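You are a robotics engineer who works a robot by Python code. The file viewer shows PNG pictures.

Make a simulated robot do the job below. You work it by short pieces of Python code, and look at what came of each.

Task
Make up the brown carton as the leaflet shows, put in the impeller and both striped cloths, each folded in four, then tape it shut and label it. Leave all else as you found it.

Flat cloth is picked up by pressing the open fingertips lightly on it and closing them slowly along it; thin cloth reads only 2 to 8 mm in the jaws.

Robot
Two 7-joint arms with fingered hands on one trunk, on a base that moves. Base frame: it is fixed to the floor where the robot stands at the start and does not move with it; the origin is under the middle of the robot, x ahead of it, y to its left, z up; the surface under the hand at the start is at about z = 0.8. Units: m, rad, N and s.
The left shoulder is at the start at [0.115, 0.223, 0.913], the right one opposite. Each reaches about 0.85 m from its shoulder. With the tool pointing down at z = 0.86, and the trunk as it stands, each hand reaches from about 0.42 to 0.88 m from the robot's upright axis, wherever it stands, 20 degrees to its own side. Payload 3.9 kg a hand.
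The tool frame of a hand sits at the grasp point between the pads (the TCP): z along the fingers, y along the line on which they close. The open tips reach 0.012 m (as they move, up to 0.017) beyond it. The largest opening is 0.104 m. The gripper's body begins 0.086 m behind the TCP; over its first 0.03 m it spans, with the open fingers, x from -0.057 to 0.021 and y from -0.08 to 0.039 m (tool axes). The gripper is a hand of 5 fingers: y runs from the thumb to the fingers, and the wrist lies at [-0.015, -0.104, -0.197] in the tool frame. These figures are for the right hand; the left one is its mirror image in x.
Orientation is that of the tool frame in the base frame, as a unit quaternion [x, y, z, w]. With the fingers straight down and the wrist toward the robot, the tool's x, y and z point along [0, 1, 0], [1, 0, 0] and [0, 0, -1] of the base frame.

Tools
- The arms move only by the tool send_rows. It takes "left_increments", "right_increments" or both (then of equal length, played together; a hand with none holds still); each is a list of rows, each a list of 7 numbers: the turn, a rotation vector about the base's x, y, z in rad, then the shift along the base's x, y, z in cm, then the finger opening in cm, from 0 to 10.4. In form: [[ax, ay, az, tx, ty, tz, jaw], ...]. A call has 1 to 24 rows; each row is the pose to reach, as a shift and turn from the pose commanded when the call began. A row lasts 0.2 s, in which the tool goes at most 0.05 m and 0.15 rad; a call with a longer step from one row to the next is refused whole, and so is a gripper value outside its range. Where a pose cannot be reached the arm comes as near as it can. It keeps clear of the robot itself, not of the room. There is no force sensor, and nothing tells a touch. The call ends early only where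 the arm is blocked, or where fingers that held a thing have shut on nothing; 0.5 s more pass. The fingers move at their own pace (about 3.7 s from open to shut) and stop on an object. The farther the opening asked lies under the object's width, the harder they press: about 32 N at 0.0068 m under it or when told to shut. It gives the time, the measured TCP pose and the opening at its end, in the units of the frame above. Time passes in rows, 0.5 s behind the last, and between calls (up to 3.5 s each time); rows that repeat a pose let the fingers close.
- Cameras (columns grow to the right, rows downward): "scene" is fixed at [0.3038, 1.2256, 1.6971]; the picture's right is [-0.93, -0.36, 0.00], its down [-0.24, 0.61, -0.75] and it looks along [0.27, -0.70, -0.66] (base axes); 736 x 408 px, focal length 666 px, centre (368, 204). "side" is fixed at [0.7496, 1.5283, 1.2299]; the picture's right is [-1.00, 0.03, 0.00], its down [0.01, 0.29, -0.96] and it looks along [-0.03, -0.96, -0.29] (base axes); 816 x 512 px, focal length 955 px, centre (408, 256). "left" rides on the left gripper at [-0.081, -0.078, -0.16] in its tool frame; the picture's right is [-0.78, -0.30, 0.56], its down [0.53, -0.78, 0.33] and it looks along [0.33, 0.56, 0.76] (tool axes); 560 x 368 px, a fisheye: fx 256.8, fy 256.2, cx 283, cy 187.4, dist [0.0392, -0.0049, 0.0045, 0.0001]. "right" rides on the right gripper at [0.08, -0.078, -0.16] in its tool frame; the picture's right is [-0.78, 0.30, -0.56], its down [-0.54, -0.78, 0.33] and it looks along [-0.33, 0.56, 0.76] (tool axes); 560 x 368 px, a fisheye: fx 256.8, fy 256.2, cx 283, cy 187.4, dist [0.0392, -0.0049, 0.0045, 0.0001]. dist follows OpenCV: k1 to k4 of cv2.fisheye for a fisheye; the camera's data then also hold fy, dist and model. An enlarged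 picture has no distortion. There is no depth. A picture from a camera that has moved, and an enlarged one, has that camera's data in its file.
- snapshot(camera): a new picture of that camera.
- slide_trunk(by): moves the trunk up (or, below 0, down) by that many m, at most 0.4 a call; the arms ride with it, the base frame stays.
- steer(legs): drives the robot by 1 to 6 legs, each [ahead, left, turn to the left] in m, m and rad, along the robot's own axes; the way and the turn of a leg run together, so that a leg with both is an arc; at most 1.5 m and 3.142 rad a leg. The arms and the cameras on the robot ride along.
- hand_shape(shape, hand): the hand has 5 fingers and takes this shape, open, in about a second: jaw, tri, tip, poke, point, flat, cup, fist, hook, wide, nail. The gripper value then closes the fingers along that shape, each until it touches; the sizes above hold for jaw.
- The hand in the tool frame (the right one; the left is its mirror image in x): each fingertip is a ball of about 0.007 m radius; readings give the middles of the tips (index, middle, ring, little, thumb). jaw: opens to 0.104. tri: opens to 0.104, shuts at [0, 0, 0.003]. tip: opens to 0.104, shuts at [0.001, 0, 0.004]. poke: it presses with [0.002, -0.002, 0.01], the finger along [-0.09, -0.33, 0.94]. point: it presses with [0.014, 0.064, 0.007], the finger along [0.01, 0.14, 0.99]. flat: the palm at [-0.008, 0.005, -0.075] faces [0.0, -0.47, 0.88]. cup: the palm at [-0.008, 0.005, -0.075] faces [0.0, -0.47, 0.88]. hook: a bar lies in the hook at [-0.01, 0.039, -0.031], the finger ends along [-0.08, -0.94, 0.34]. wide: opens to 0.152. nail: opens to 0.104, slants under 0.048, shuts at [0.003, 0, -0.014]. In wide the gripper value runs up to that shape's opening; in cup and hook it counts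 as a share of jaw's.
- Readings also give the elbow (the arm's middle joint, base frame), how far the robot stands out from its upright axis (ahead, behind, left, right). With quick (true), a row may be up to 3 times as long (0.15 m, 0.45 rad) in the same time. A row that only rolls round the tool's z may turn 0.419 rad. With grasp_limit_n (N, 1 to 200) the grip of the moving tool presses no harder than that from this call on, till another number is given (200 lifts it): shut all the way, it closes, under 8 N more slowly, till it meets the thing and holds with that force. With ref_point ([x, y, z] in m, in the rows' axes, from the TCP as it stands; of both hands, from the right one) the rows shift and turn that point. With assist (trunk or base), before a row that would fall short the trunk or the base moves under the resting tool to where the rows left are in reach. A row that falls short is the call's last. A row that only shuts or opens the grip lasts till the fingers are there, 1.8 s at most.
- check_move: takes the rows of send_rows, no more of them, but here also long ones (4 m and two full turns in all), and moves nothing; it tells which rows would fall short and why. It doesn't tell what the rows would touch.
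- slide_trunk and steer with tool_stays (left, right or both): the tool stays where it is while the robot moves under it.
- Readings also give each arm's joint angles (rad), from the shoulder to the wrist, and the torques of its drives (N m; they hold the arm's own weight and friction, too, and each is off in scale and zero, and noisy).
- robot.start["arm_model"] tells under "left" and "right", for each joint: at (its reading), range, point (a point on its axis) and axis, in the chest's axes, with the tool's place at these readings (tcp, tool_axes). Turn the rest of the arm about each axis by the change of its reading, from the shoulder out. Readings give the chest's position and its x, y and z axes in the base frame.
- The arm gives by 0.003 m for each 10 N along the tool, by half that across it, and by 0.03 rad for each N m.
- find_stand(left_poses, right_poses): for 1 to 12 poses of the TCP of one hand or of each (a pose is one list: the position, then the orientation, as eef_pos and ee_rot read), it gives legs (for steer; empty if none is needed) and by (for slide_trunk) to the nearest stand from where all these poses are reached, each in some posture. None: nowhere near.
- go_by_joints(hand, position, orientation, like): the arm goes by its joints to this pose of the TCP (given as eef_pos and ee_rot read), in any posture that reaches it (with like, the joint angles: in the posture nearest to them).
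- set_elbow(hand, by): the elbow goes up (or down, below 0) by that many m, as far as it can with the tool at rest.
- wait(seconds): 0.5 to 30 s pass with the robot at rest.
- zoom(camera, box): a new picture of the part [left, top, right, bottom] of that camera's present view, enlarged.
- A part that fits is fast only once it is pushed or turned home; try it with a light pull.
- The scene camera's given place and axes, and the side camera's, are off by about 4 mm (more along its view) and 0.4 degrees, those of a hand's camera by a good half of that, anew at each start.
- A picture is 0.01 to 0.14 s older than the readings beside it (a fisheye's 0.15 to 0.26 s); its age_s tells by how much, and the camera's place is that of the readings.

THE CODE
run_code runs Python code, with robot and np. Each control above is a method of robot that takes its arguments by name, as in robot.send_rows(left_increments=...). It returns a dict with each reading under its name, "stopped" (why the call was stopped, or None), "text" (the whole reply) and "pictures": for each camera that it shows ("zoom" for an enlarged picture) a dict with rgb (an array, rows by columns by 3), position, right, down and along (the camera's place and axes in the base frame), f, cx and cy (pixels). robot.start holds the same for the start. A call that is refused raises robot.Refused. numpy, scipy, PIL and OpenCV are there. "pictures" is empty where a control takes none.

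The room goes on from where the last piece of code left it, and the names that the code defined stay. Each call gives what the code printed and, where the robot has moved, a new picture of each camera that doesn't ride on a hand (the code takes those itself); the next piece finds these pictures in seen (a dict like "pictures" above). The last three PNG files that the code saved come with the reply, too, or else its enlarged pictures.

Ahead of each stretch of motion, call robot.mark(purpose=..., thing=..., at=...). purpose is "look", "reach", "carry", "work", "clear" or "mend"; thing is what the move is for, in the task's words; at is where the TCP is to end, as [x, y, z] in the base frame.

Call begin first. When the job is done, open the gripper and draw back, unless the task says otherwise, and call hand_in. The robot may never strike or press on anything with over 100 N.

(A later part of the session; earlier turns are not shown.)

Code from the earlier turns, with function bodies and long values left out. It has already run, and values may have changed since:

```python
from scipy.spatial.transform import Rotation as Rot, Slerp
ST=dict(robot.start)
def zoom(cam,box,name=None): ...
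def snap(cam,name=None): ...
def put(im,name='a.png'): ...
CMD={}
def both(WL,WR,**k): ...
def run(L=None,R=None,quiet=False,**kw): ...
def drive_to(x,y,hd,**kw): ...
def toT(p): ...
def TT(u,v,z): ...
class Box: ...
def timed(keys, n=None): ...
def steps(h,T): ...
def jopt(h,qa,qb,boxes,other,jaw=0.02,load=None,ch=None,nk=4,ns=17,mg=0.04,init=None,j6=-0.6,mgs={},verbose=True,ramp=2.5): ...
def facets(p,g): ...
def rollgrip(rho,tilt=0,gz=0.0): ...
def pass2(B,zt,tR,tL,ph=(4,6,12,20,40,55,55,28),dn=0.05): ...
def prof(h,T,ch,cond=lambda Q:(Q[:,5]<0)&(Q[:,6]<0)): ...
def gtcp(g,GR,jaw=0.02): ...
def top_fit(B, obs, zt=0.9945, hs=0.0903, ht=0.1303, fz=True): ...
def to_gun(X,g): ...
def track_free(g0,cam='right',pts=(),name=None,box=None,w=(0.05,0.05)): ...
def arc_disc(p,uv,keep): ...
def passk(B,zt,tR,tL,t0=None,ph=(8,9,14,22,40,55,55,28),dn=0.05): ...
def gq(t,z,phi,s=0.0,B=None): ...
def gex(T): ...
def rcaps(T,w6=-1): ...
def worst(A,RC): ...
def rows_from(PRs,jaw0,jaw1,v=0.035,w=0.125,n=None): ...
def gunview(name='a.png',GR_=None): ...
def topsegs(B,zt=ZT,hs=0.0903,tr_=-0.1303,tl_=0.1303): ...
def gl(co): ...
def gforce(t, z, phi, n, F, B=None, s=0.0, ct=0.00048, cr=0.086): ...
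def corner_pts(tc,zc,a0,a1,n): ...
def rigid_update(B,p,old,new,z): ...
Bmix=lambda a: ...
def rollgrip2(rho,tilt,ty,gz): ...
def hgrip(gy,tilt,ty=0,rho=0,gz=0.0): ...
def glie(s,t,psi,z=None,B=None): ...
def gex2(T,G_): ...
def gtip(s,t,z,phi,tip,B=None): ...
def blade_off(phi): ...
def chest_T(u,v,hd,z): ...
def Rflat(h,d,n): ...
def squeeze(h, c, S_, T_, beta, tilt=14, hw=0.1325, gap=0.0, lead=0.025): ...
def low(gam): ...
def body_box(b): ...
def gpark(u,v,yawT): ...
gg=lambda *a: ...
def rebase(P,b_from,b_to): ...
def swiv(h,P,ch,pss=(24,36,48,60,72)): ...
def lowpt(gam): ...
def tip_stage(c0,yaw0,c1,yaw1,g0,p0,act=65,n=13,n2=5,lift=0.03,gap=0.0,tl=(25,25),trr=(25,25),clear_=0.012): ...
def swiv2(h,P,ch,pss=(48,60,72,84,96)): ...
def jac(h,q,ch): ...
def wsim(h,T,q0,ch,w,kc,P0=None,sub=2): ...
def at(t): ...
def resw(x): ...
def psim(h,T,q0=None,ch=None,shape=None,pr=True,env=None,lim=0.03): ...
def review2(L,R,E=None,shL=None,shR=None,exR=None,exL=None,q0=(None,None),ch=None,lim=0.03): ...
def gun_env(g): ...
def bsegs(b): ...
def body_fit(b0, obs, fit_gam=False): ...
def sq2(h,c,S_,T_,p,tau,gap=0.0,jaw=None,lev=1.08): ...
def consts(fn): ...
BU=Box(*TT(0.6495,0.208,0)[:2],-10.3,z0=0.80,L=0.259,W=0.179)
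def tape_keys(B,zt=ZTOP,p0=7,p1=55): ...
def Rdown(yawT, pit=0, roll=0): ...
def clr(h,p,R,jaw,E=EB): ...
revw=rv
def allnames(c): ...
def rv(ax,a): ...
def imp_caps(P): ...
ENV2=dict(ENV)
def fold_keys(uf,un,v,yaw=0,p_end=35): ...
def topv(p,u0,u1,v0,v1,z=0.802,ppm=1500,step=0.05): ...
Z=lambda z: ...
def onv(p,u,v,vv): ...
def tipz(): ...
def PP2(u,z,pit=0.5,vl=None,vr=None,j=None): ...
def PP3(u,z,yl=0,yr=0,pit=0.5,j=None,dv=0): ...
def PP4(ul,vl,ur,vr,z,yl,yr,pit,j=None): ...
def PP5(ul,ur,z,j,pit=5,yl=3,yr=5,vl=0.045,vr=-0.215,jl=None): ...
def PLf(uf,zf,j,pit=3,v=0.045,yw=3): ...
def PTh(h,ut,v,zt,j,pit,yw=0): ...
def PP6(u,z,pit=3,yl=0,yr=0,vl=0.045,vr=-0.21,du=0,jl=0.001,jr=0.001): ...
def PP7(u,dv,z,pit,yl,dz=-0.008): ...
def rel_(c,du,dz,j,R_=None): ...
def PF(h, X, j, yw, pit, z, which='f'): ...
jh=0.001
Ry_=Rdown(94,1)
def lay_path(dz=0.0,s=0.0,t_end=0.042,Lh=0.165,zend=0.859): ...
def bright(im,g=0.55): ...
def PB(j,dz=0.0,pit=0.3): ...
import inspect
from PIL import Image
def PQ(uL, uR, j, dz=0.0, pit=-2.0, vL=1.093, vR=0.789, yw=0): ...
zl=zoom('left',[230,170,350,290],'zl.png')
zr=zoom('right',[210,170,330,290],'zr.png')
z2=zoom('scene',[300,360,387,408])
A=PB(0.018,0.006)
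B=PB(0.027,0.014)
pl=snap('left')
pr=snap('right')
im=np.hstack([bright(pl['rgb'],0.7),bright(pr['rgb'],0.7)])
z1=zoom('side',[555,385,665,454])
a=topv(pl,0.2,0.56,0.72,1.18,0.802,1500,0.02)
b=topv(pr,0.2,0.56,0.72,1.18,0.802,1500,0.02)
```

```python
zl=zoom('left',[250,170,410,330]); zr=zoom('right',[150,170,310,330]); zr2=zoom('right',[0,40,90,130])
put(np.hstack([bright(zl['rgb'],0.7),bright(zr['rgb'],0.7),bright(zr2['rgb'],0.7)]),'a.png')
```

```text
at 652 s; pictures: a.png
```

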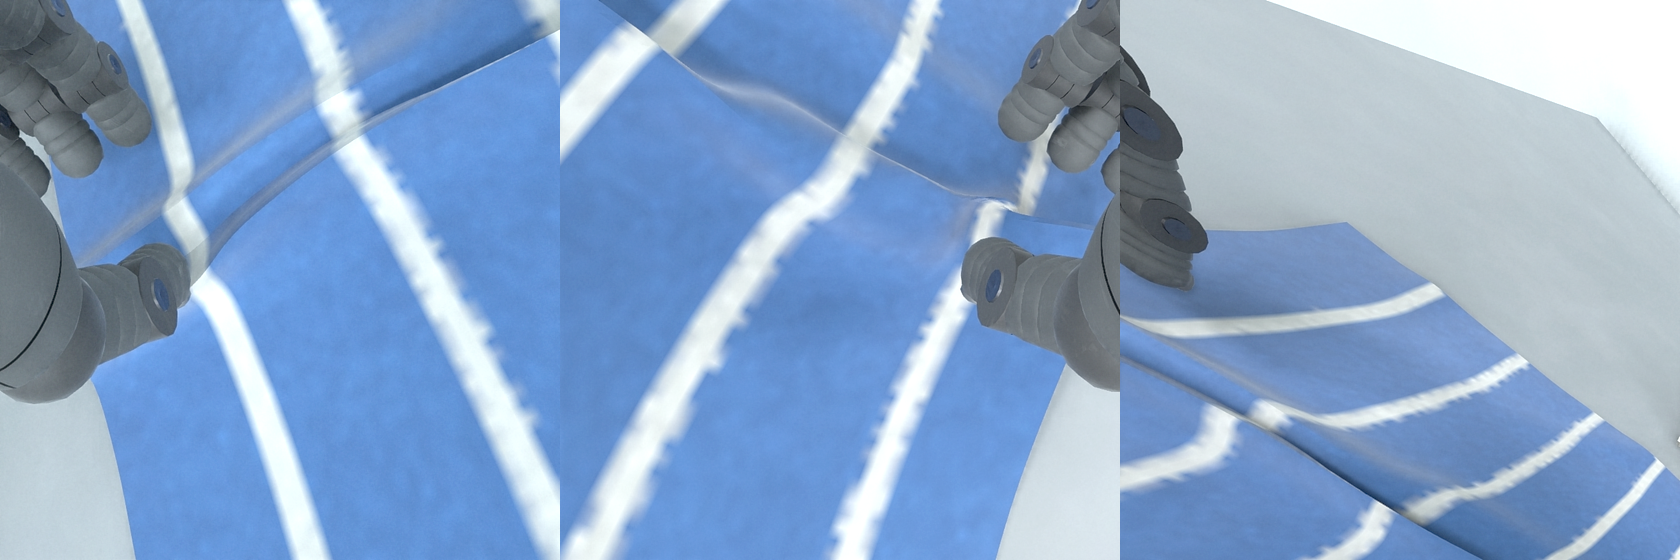

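```python
robot.mark(purpose='work',thing='blue striped cloth',at=TT(0.378,0.945,0.812).tolist())
XFL=TT(0.395,1.096,0); XFR=TT(0.3975,0.794,0)
S=[PB(0.027,0.007),PB(0.027,0.001),PB(0.027,0.001),PB(0.0235,0.001),PB(0.020,0.001)]
run([s[0] for s in S],[s[1] for s in S]); tipz()
def look2():
    global pl,pr,z1
    zl=zoom('left',[230,150,390,310]); zr=zoom('right',[170,150,330,310]); z1=zoom('side',[555,385,665,454])
    put(np.hstack([bright(zl['rgb'],0.7),bright(zr['rgb'],0.7)]),'h.png'); put(bright(z1['rgb'],0.7),'z1.png')
    pl=snap('left'); pr=snap('right')
look2()
```

```text
left p [0.6029 0.9899 0.8114] err mm [ 0.1 -0.1 -0.1] deg [-0.3  0.2  0.1] w 0.0168 q [0.62, 0.436, -0.661, 1.587, 0.312, -1.281, 0.646]
right p [0.5413 0.6946 0.8129] err mm [0.4 0.2 0.1] deg [-0.1 -0.  -0.1] w 0.0176 q [1.564, 0.483, -2.122, 1.557, 0.74, -0.84, 1.583]
left z idx/mid/ring/thumb [0.8096 0.8083 0.8104 0.8113] u [0.3881 0.3923 0.3901 0.3717] v [1.0912 1.1072 1.123  1.0938] w 0.0168
right z idx/mid/ring/thumb [0.811  0.8102 0.8127 0.813 ] u [0.3928 0.3958 0.3941 0.3745] v [0.7989 0.7835 0.7666 0.7947] w 0.0176
at 654 s; pictures: scene, side, h.png, z1.png
```

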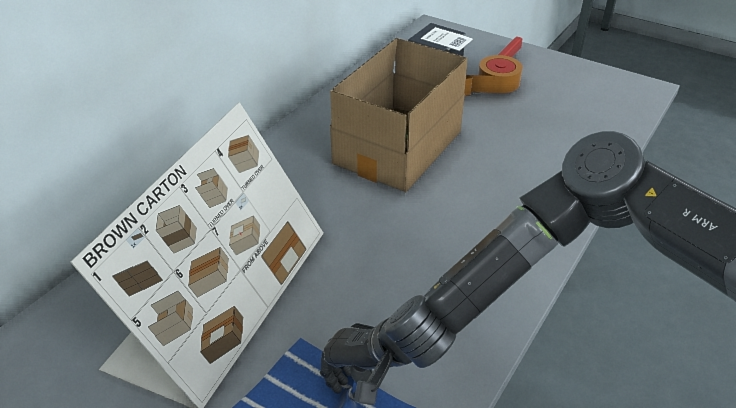

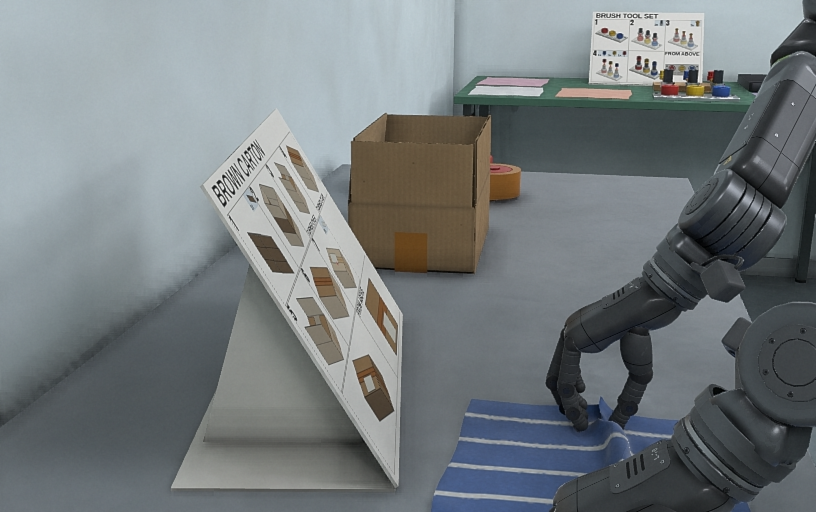

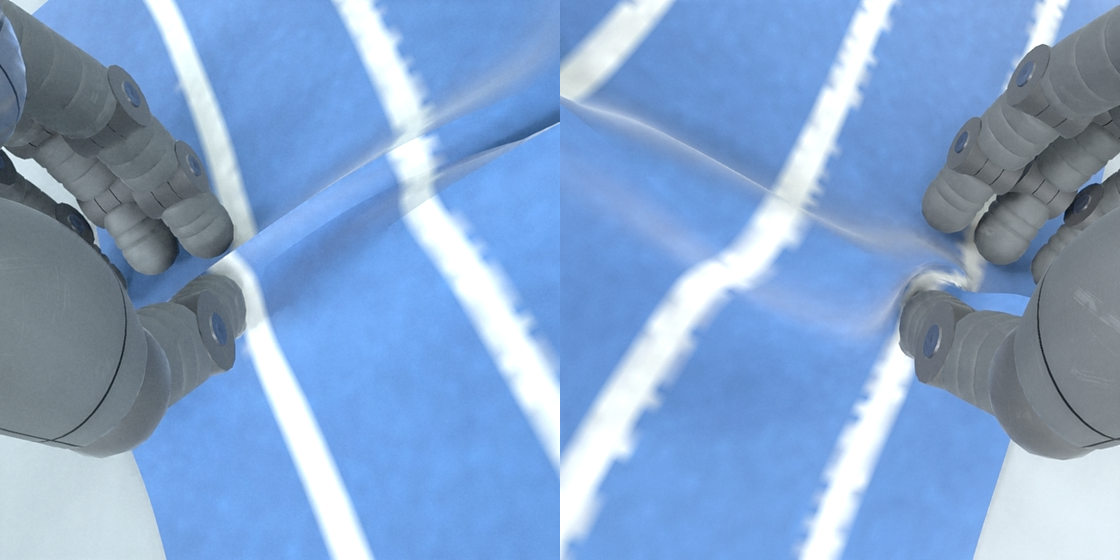

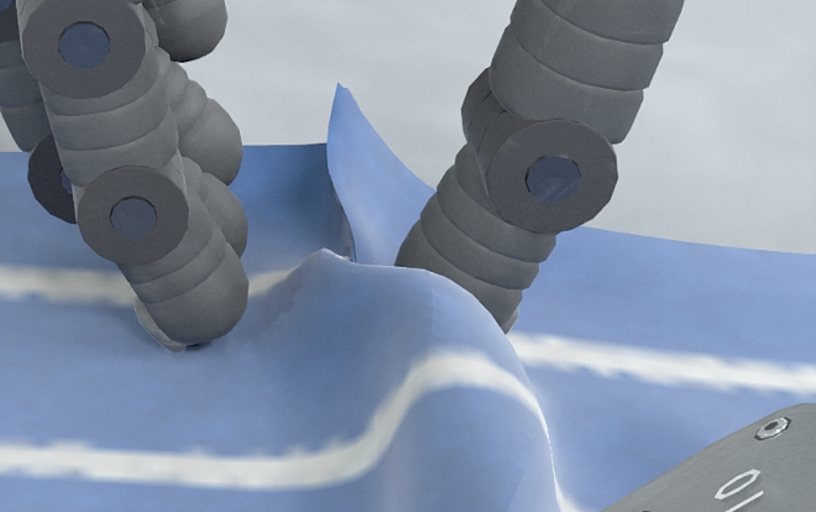

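```python
pL,RL,_=CMD['left']; pR,RRt,_=CMD['right']
def both_dz(dz,j): return (pL+Z(dz),RL,j),(pR+Z(dz),RRt,j)
S=[both_dz(0,0.0165),both_dz(0.0003,0.013),both_dz(0.001,0.013),both_dz(0.0015,0.001),both_dz(0.0015,0.001),both_dz(0.0015,0.001),both_dz(0.0015,0.001)]
try:
    run([s[0] for s in S],[s[1] for s in S]); tipz()
    robot.mark(purpose='work',thing='blue striped cloth',at=TT(0.38,0.945,0.853).tolist())
    S=[both_dz(d,0.001) for d in (0.004,0.009,0.016,0.024,0.032,0.04)]
    run([s[0] for s in S],[s[1] for s in S]); tipz()
except RuntimeError as e: print('stop',e)
pl=snap('left'); pr=snap('right')
im=np.hstack([bright(pl['rgb'],0.7),bright(pr['rgb'],0.7)])
Image.fromarray(im.astype(np.uint8)).resize((im.shape[1]*3//2,im.shape[0]*3//2)).save('h.png')
z1=zoom('side',[520,330,720,455]); put(bright(z1['rgb'],0.7),'z1.png')
```

```text
left p [0.6024 0.99   0.813 ] err mm [-0.4 -0.   0. ] deg [-0.3  0.2  0.1] w 0.0056 q [0.621, 0.438, -0.66, 1.592, 0.312, -1.286, 0.646]
right p [0.541  0.6943 0.8139] err mm [ 0.1 -0.1 -0.4] deg [-0.1 -0.1 -0.1] w 0.008 q [1.567, 0.485, -2.122, 1.56, 0.742, -0.841, 1.581]
left z idx/mid/ring/thumb [0.8104 0.8101 0.8115 0.8112] u [0.387  0.3865 0.3833 0.3723] v [1.0906 1.1077 1.123  1.0943] w 0.0056
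right z idx/mid/ring/thumb [0.8105 0.8113 0.8132 0.8123] u [0.3909 0.3913 0.3872 0.3758] v [0.8005 0.7821 0.7658 0.7948] w 0.008
left p [0.6025 0.9903 0.8517] err mm [-0.3  0.3  0.2] deg [-0.3  0.2  0.1] w 0.004 q [0.667, 0.447, -0.637, 1.658, 0.349, -1.386, 0.637]
right p [0.5409 0.6945 0.8525] err mm [-0.   0.1 -0.3] deg [-0.1 -0.  -0.1] w 0.008 q [1.656, 0.51, -2.117, 1.627, 0.822, -0.876, 1.543]
left z idx/mid/ring/thumb [0.8491 0.8477 0.8505 0.8493] u [0.387  0.3846 0.3813 0.3723] v [1.0909 1.1069 1.1236 1.0949] w 0.004
right z idx/mid/ring/thumb [0.8485 0.8499 0.8518 0.8509] u [0.389  0.3911 0.3871 0.3756] v [0.7997 0.7822 0.766  0.795 ] w 0.008
at 658 s; pictures: scene, side, h.png, z1.png
```

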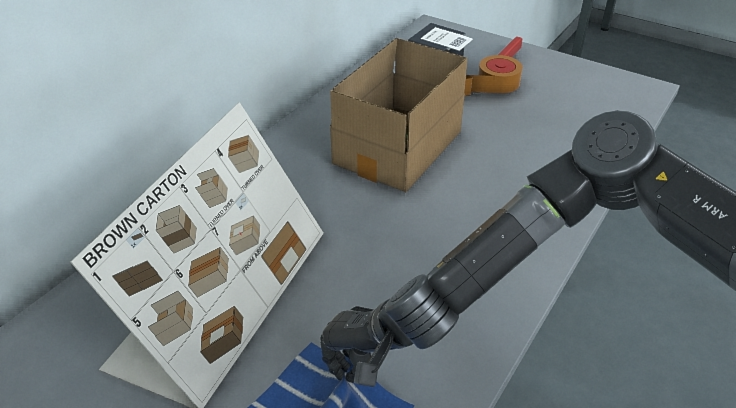

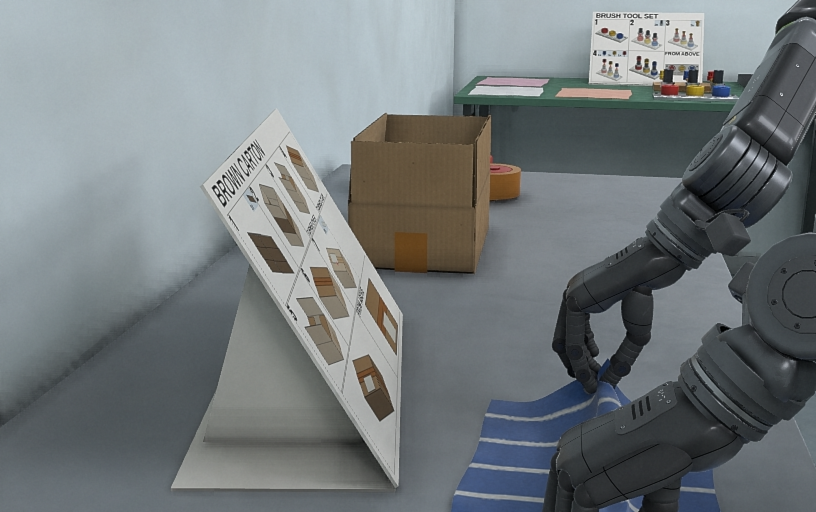

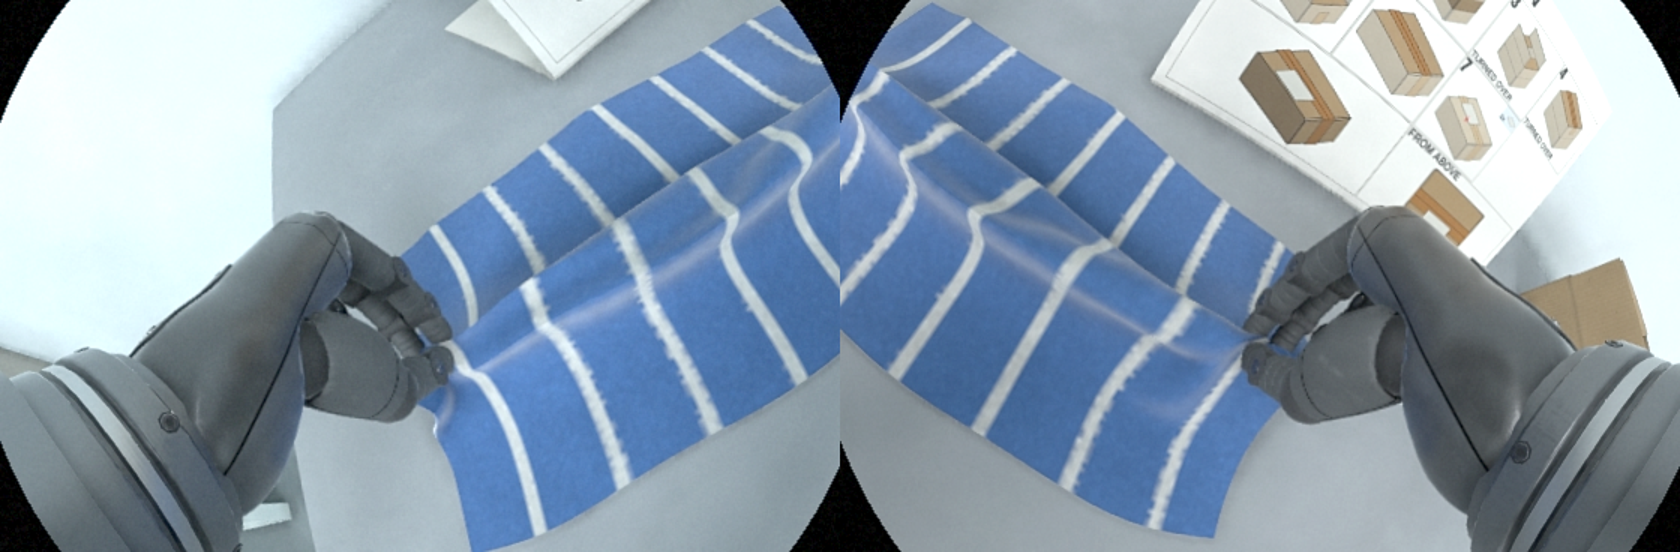

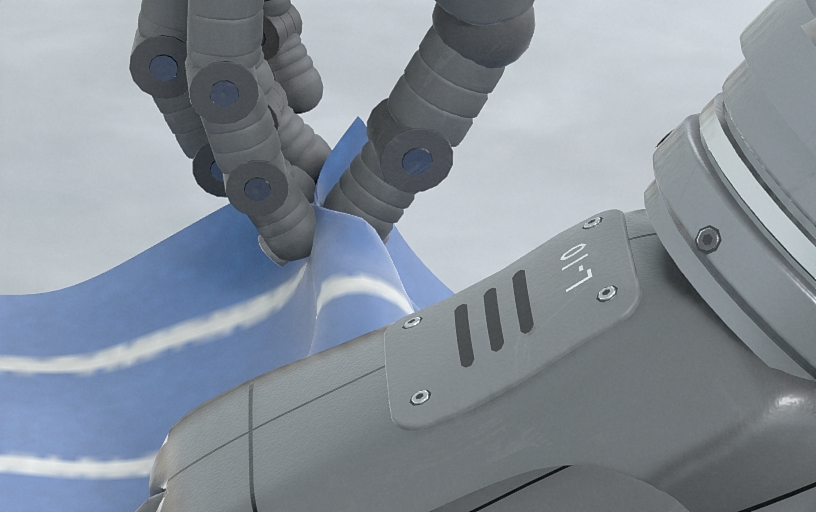

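```python
vL_=toT(pL)[1]; vR_=toT(pR)[1]; print(toT(pL),toT(pR))
def PC(u,z,pit,j=0.001,sp=0.0): return (TT(u,vL_+sp,z),Rdown(1,pit),j),(TT(u+0.002,vR_-sp,z+0.001),Rdown(1,pit),j)
K1=[PC(0.39,0.90,0.3),PC(0.42,0.945,2),PC(0.455,0.958,4)]
K2=[PC(0.435,0.937,8),PC(0.39,0.895,16),PC(0.335,0.85,26),PC(0.285,0.818,33)]
L1,R1=both([k[0] for k in K1+K2],[k[1] for k in K1+K2],n=24)
r=robot.check_move(left_increments=steps('left',L1),right_increments=steps('right',R1)) if False else None
o=revw(L1,R1,ENV2)
```

```text
[0.3781 1.0957 0.8115] [0.3806 0.7937 0.8128]
left n 24 ikerr 0.0000 margin 0.49 (J4 row 23) elbow z min 0.910 q [ 0.05  0.56 -0.62  2.03 -0.53 -0.88  1.1 ] {'table': (0.003, 23)}
right n 24 ikerr 0.0000 margin 0.46 (J3 row 0) elbow z min 1.066 q [ 1.13  0.68 -1.99  2.   -0.38 -1.41  1.98] {'table': (0.004, 23)}
 arms 0.102 row 8 chest 0.150 steps [0.017, 0.043] [0.017, 0.042]
  near: table:L 0.003@23, table:R 0.004@23
at 658 s; pictures: none, as the robot has not moved
```

```python
robot.mark(purpose='work',thing='blue striped cloth',at=TT(0.455,0.945,0.958).tolist())
L1,R1=both([k[0] for k in K1],[k[1] for k in K1],n=11)
run(L1,R1)
pl=snap('left'); pr=snap('right')
im=np.hstack([bright(pl['rgb'],0.7),bright(pr['rgb'],0.7)])
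Image.fromarray(im.astype(np.uint8)).resize((im.shape[1]*3//2,im.shape[0]*3//2)).save('h.png')
z1=zoom('side',[380,250,720,463]); put(bright(z1['rgb'],0.7),'z1.png')
```

```text
left p [0.6783 0.9735 0.9576] err mm [ 0.3 -0.1 -0.4] deg [-0.2  0.   0.1] w 0.004 q [0.955, 0.354, -0.6, 1.452, 0.407, -1.445, 0.524]
right p [0.6161 0.6781 0.9586] err mm [ 0.5 -0.  -0.4] deg [-0.1  0.1 -0.1] w 0.008 q [1.81, 0.456, -2.049, 1.419, 1.11, -0.857, 1.243]
at 662 s; pictures: scene, side, h.png, z1.png
```

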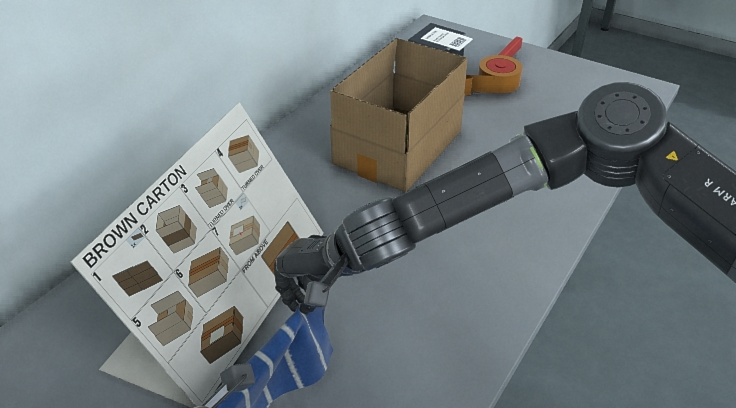

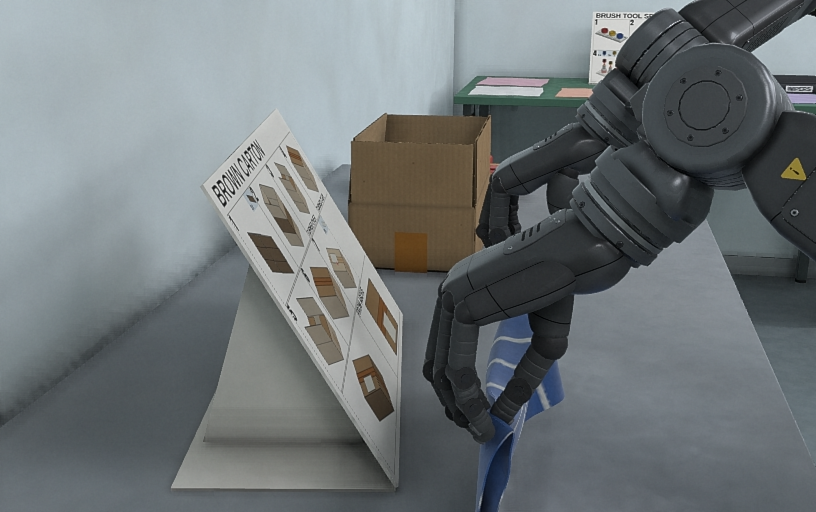

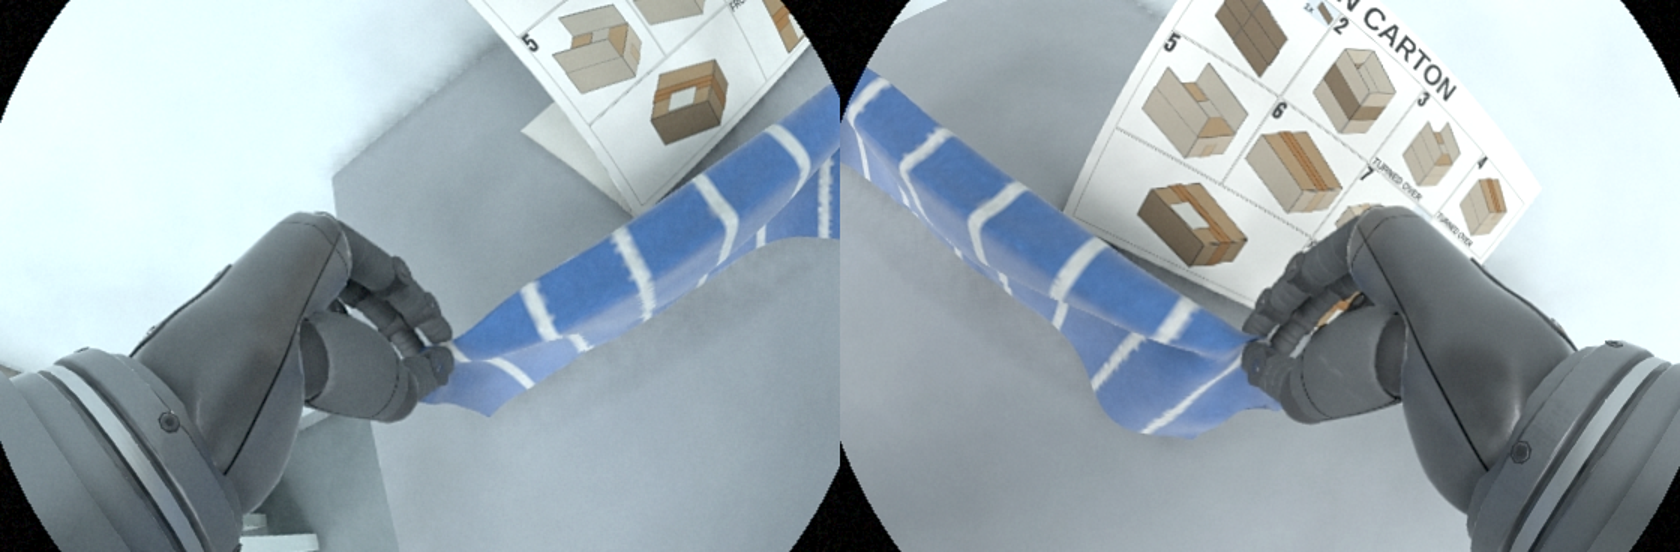

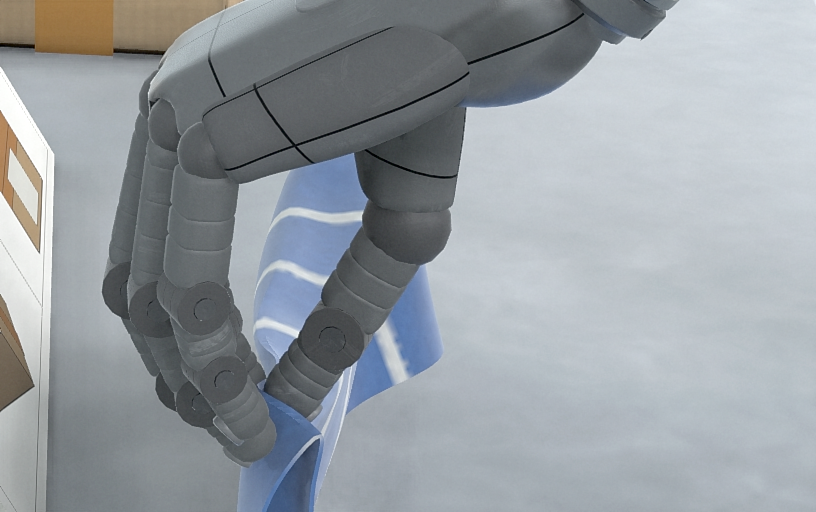

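```python
K2=[PC(0.43,0.944,7),PC(0.392,0.917,14),PC(0.342,0.868,24),PC(0.30,0.833,30),PC(0.27,0.8195,33)]
L1,R1=both([k[0] for k in K2],[k[1] for k in K2],n=20)
o=revw(L1,R1,ENV2)
robot.mark(purpose='work',thing='blue striped cloth',at=TT(0.27,0.945,0.82).tolist())
run(L1,R1); tipz()
pl=snap('left'); pr=snap('right')
im=np.hstack([bright(pl['rgb'],0.7),bright(pr['rgb'],0.7)])
Image.fromarray(im.astype(np.uint8)).resize((im.shape[1]*3//2,im.shape[0]*3//2)).save('h.png')
a=topv(pl,0.2,0.5,0.72,1.18,0.804,1500,0.02); b=topv(pr,0.2,0.5,0.72,1.18,0.804,1500,0.02)
put(np.hstack([a,b]),'a.png')
```

```text
left n 20 ikerr 0.0000 margin 0.44 (J4 row 19) elbow z min 0.909 q [ 0.    0.57 -0.61  2.08 -0.56 -0.89  1.1 ] {'table': (0.004, 19)}
right n 20 ikerr 0.0000 margin 0.46 (J4 row 19) elbow z min 1.066 q [ 1.14  0.68 -2.03  2.05 -0.39 -1.46  1.99] {'table': (0.005, 19)}
 arms 0.102 row 6 chest 0.134 steps [0.014, 0.035] [0.014, 0.035]
  near: table:L 0.004@19, table:R 0.005@19
left p [0.4969 1.0131 0.8196] err mm [-0.3  0.1  0.1] deg [ 0.2 -0.1  0.1] w 0.004 q [0.017, 0.579, -0.632, 2.079, -0.562, -0.909, 1.114]
right p [0.4352 0.7174 0.8202] err mm [ 0.4 -0.1 -0.3] deg [ 0.1  0.2 -0. ] w 0.008 q [1.262, 0.623, -2.176, 2.051, -0.332, -1.501, 2.098]
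left z idx/mid/ring/thumb [0.8215 0.8202 0.821  0.8151] u [0.28   0.2776 0.2732 0.2664] v [1.0903 1.1068 1.1234 1.0946] w 0.004
right z idx/mid/ring/thumb [0.8214 0.8236 0.8228 0.8162] u [0.2816 0.2828 0.2784 0.2691] v [0.7996 0.7821 0.7658 0.7949] w 0.008
at 667 s; pictures: scene, side, h.png, a.png
```

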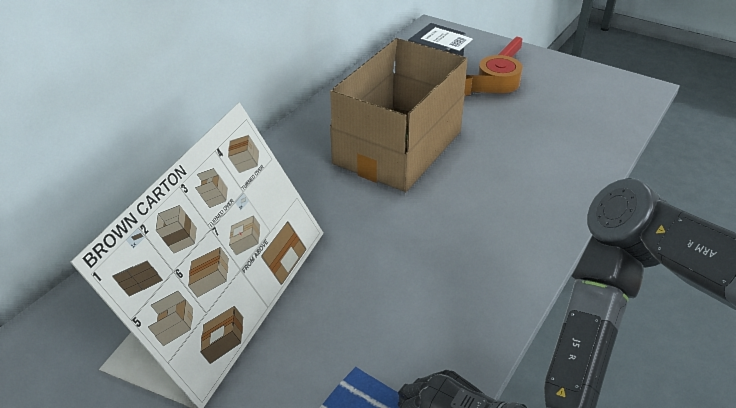

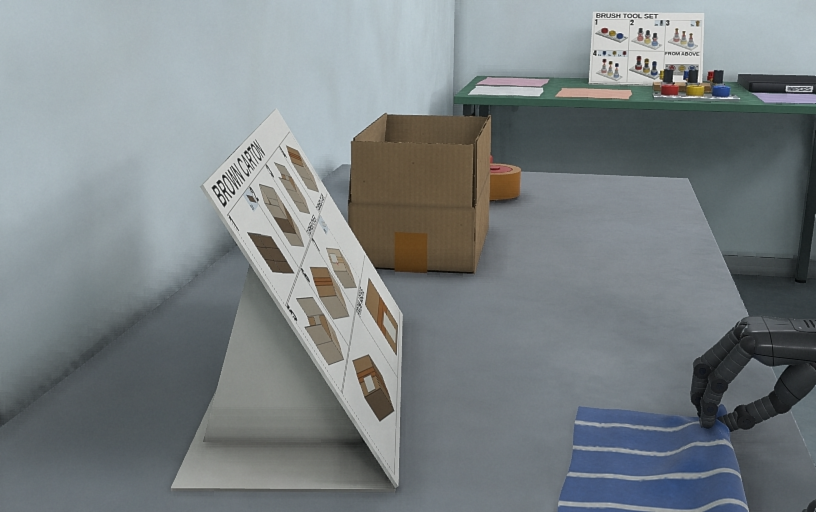

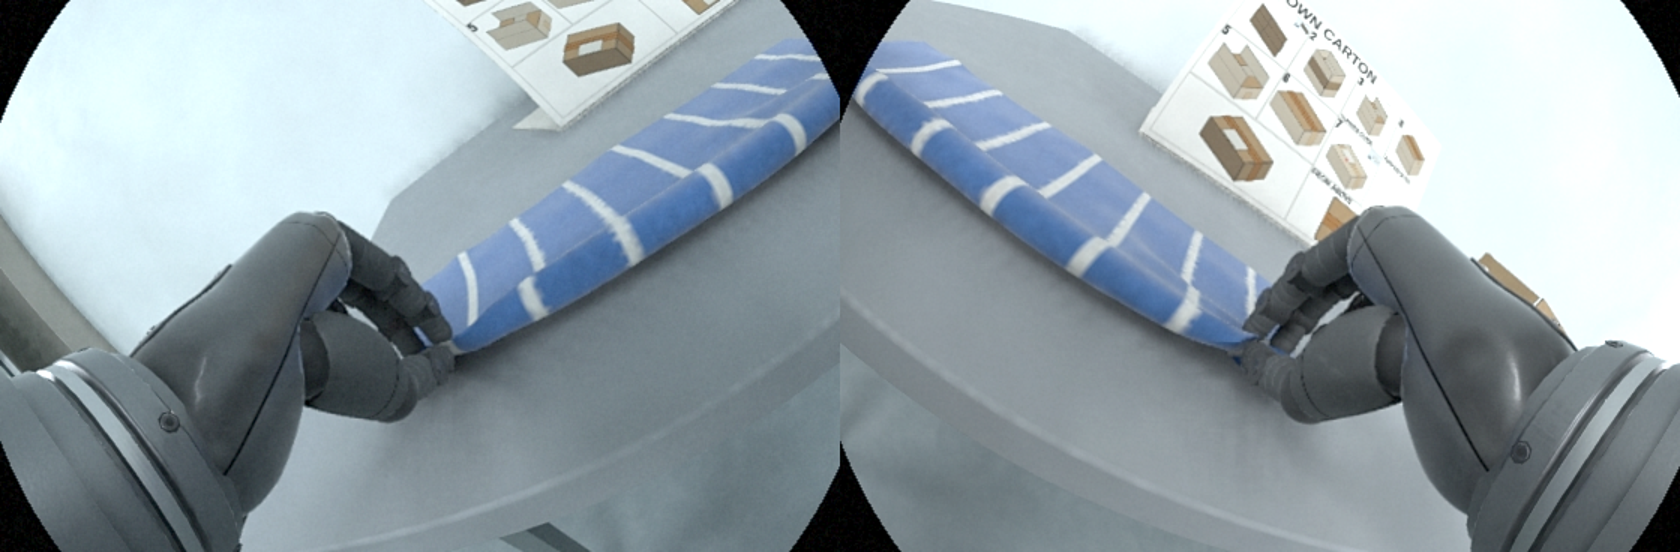

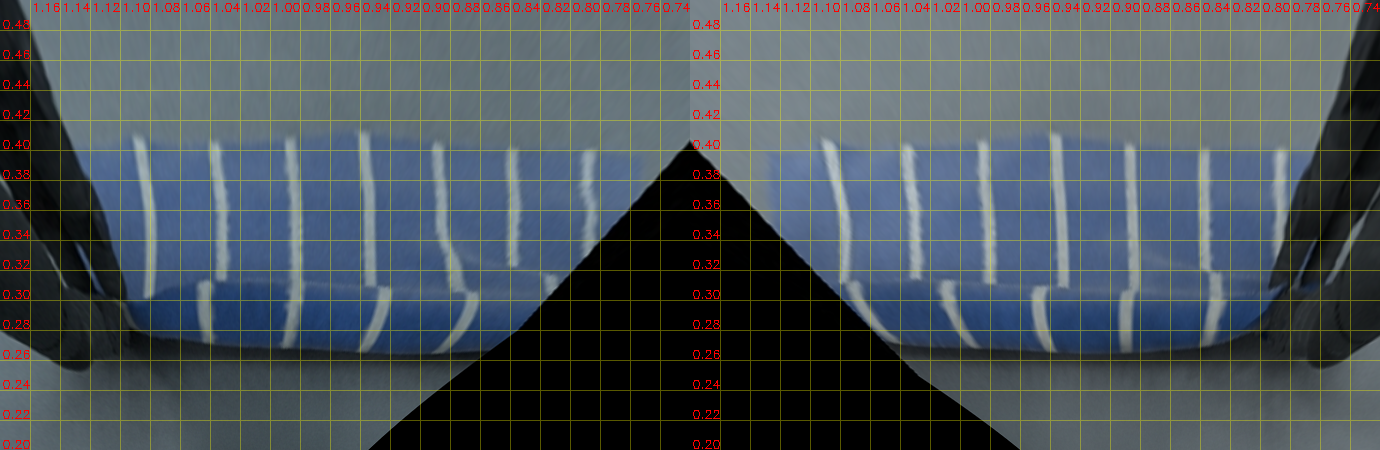

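```python
robot.mark(purpose='clear',thing='blue striped cloth',at=TT(0.31,0.945,0.93).tolist())
keys=[(0,None),(2,PC(0.268,0.8235,33,0.016)),(4,PC(0.258,0.832,33,0.035)),(6,PC(0.255,0.855,30,0.04)),(12,PC(0.32,0.93,8,0.04))]
L1=timed([(0,CMD['left'])]+[(r,k[0]) for r,k in keys[1:]]); R1=timed([(0,CMD['right'])]+[(r,k[1]) for r,k in keys[1:]])
o=revw(L1,R1,ENV2)
run(L1,R1)
pl=snap('left'); pr=snap('right')
im=np.hstack([bright(pl['rgb'],0.7),bright(pr['rgb'],0.7)])
Image.fromarray(im.astype(np.uint8)).resize((im.shape[1]*3//2,im.shape[0]*3//2)).save('h.png')
a=topv(pl,0.2,0.5,0.72,1.18,0.804,1500,0.02); b=topv(pr,0.2,0.5,0.72,1.18,0.804,1500,0.02)
put(np.hstack([a,b]),'a.png')
z1=zoom('side',[540,380,750,512]); put(bright(z1['rgb'],0.7),'z1.png')
```

```text
left n 12 ikerr 0.0000 margin 0.27 (J4 row 6) elbow z min 0.912 q [ 0.59  0.51 -0.56  2.05  0.29 -1.58  0.7 ] {'table': (0.004, 0)}
right n 12 ikerr 0.0000 margin 0.30 (J4 row 6) elbow z min 1.083 q [ 1.56  0.72 -1.79  2.02  0.63 -1.23  1.53] {'table': (0.005, 0)}
 arms 0.102 row 9 chest 0.113 steps [0.023, 0.088] [0.023, 0.088]
  near: table:L 0.004@0, table:R 0.005@0
left p [0.5465 1.0013 0.9298] err mm [ 0.4 -1.1 -0.2] deg [-0.   0.   0.1] w 0.0396 q [0.586, 0.511, -0.553, 2.058, 0.286, -1.585, 0.698]
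right p [0.4838 0.7064 0.9304] err mm [ 0.1 -0.5 -0.6] deg [-0.1  0.1 -0.3] w 0.0388 q [1.677, 0.695, -1.937, 2.028, 0.651, -1.183, 1.627]
at 670 s; pictures: scene, side, h.png, a.png, z1.png
```

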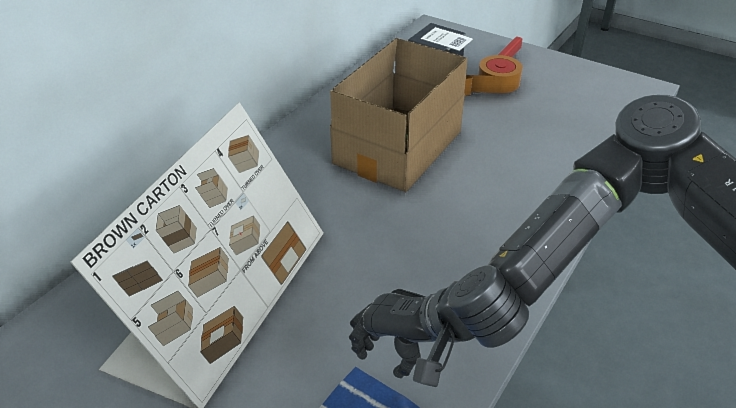

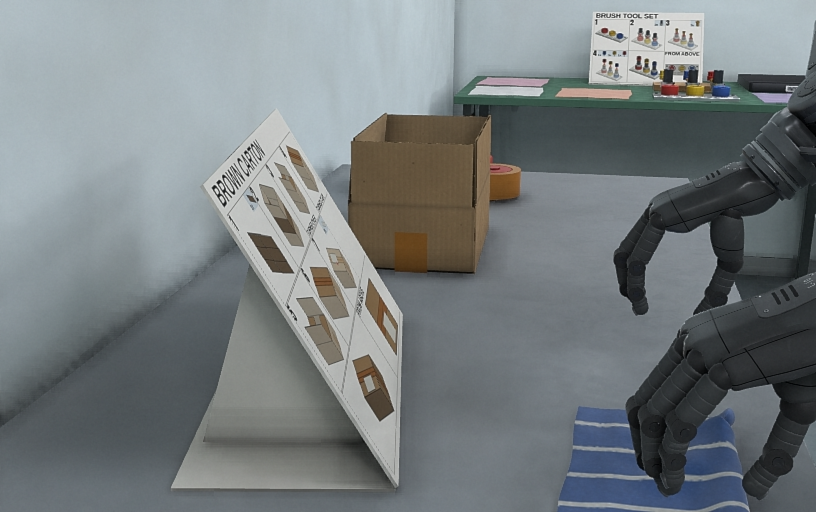

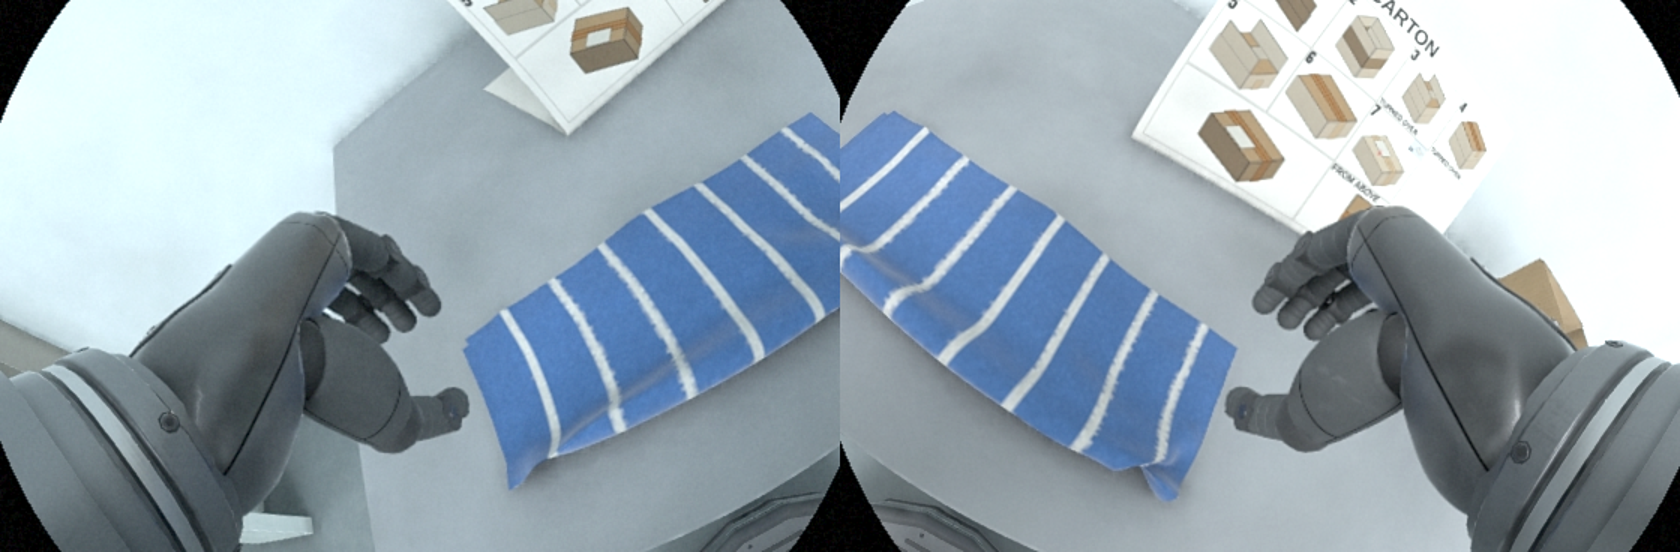

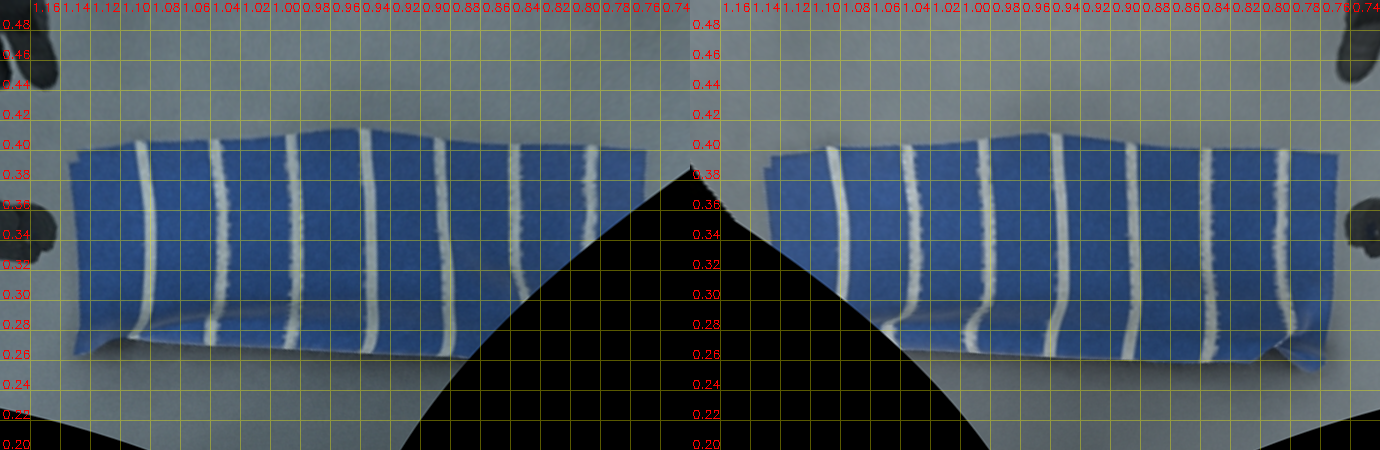

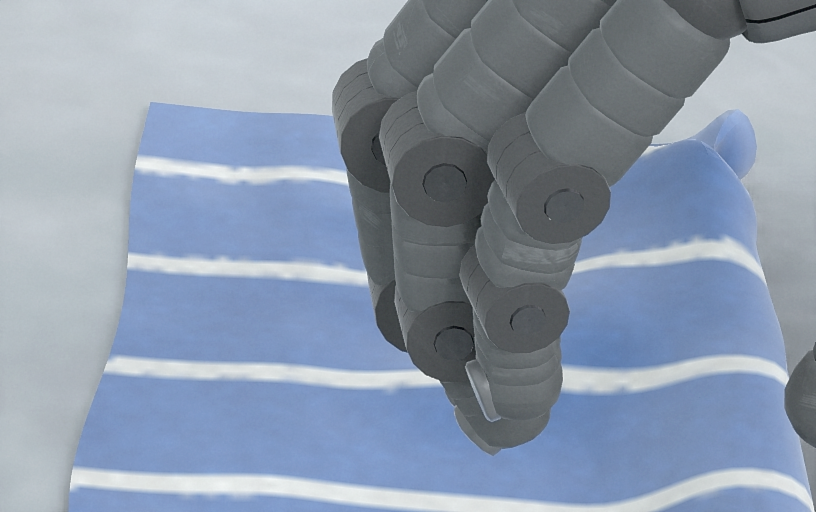

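```python
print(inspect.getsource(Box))
print({k:v for k,v in BU.__dict__.items()})
print(jh, np.round(Ry_,3))
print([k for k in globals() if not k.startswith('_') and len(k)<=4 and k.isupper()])
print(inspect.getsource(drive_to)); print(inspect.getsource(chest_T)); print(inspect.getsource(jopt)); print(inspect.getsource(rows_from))
```

```text
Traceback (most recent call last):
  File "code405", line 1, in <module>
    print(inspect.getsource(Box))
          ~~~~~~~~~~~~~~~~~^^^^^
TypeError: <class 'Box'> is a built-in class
at 670 s; pictures: none, as the robot has not moved
```

```python
UC,VC=0.339,0.940
zR2=0.8133
def P2(vf,j,dz=0.0,yw=90,pit=0.3,u=None): return PF('right',TT(UC if u is None else u,vf,0),j,yw,pit,zR2+dz)
A=[(TT(0.335,0.87,0.91),Rdown(50,4),0.03),P2(VC+0.0204,0.027,0.045),P2(VC+0.0204,0.027,0.014)]
Lp=[(TT(0.32,1.16,0.96),Rdown(-5,8),0.04)]
L1,R1=both(Lp,A)
o=revw(L1,R1,ENV2)
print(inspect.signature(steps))
def chk(L=None,R=None):
    kw={}
    for h,T_ in (('left',L),('right',R)):
        if T_:
            p0,R0,_=CMD[h]
            kw[h+'_increments']=[list(map(float,np.r_[Rot.from_matrix(R_@R0.T).as_rotvec(),(p-p0)*100,j*100])) for p,R_,j in T_][:24]
    r=robot.check_move(**kw); print(r['text'][:600])
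chk(L1,R1)
```

```text
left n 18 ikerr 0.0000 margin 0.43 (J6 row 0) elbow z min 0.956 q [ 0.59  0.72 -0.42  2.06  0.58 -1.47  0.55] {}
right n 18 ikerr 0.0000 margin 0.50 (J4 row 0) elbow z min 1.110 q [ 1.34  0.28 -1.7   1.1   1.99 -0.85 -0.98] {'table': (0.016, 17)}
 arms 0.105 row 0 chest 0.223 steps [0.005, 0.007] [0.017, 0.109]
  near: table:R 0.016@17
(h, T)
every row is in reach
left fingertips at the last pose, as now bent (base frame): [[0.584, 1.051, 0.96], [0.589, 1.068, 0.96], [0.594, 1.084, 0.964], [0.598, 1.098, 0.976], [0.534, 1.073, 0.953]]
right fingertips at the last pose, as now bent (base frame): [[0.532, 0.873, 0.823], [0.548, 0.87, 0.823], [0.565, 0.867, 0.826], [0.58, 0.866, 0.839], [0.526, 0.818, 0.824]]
at 670 s; pictures: scene, side
```

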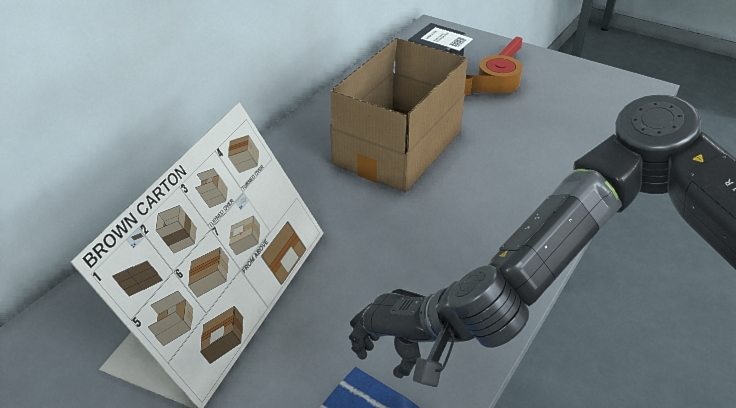

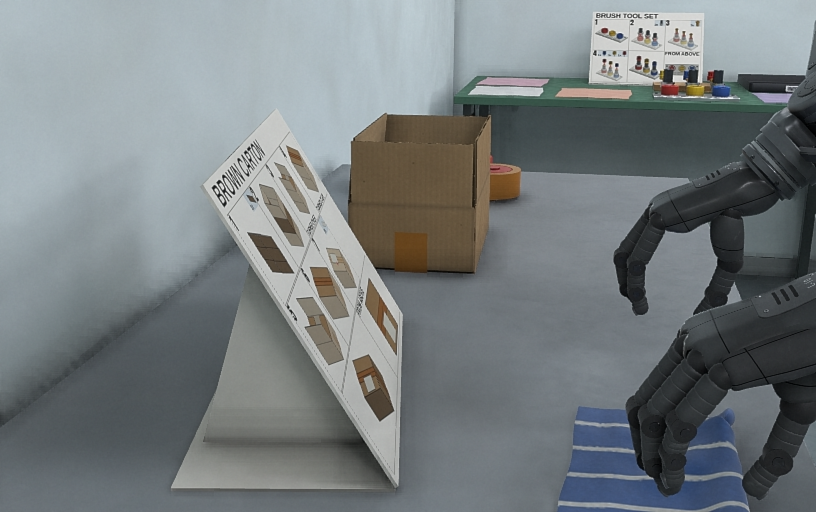

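```python
robot.mark(purpose='reach',thing='blue striped cloth',at=TT(UC,VC,zR2).tolist())
vf=VC+0.0204
R1=R1+[P2(vf,0.027,0.006),P2(vf,0.027,0.001),P2(vf,0.027,0.0)]; L1=L1+[L1[-1]]*3
run(L1,R1); tipz()
pl=snap('left'); pr=snap('right')
a=topv(pl,0.2,0.5,0.72,1.18,0.804,1500,0.02); b=topv(pr,0.2,0.5,0.72,1.18,0.804,1500,0.02)
put(np.hstack([a,b]),'a.png')
```

```text
left p [0.5601 1.0656 0.9598] err mm [ 0.3  0.4 -0.2] deg [ 0.  -0.2  0.1] w 0.0396 q [0.578, 0.7, -0.396, 2.073, 0.56, -1.492, 0.538]
right p [0.5321 0.8465 0.8141] err mm [0.6 0.3 0.8] deg [-0.   0.3 -0.2] w 0.0276 q [1.365, 0.265, -1.777, 1.087, 2.072, -0.796, -1.025]
left z idx/mid/ring/thumb [0.9597 0.9596 0.963  0.9528] u [0.3474 0.3489 0.3491 0.2926] v [1.1519 1.1689 1.1862 1.1627] w 0.0396
right z idx/mid/ring/thumb [0.8097 0.8097 0.813  0.8112] u [0.3339 0.3515 0.3672 0.3394] v [0.9615 0.9609 0.961  0.918 ] w 0.0276
at 675 s; pictures: scene, side, a.png
```

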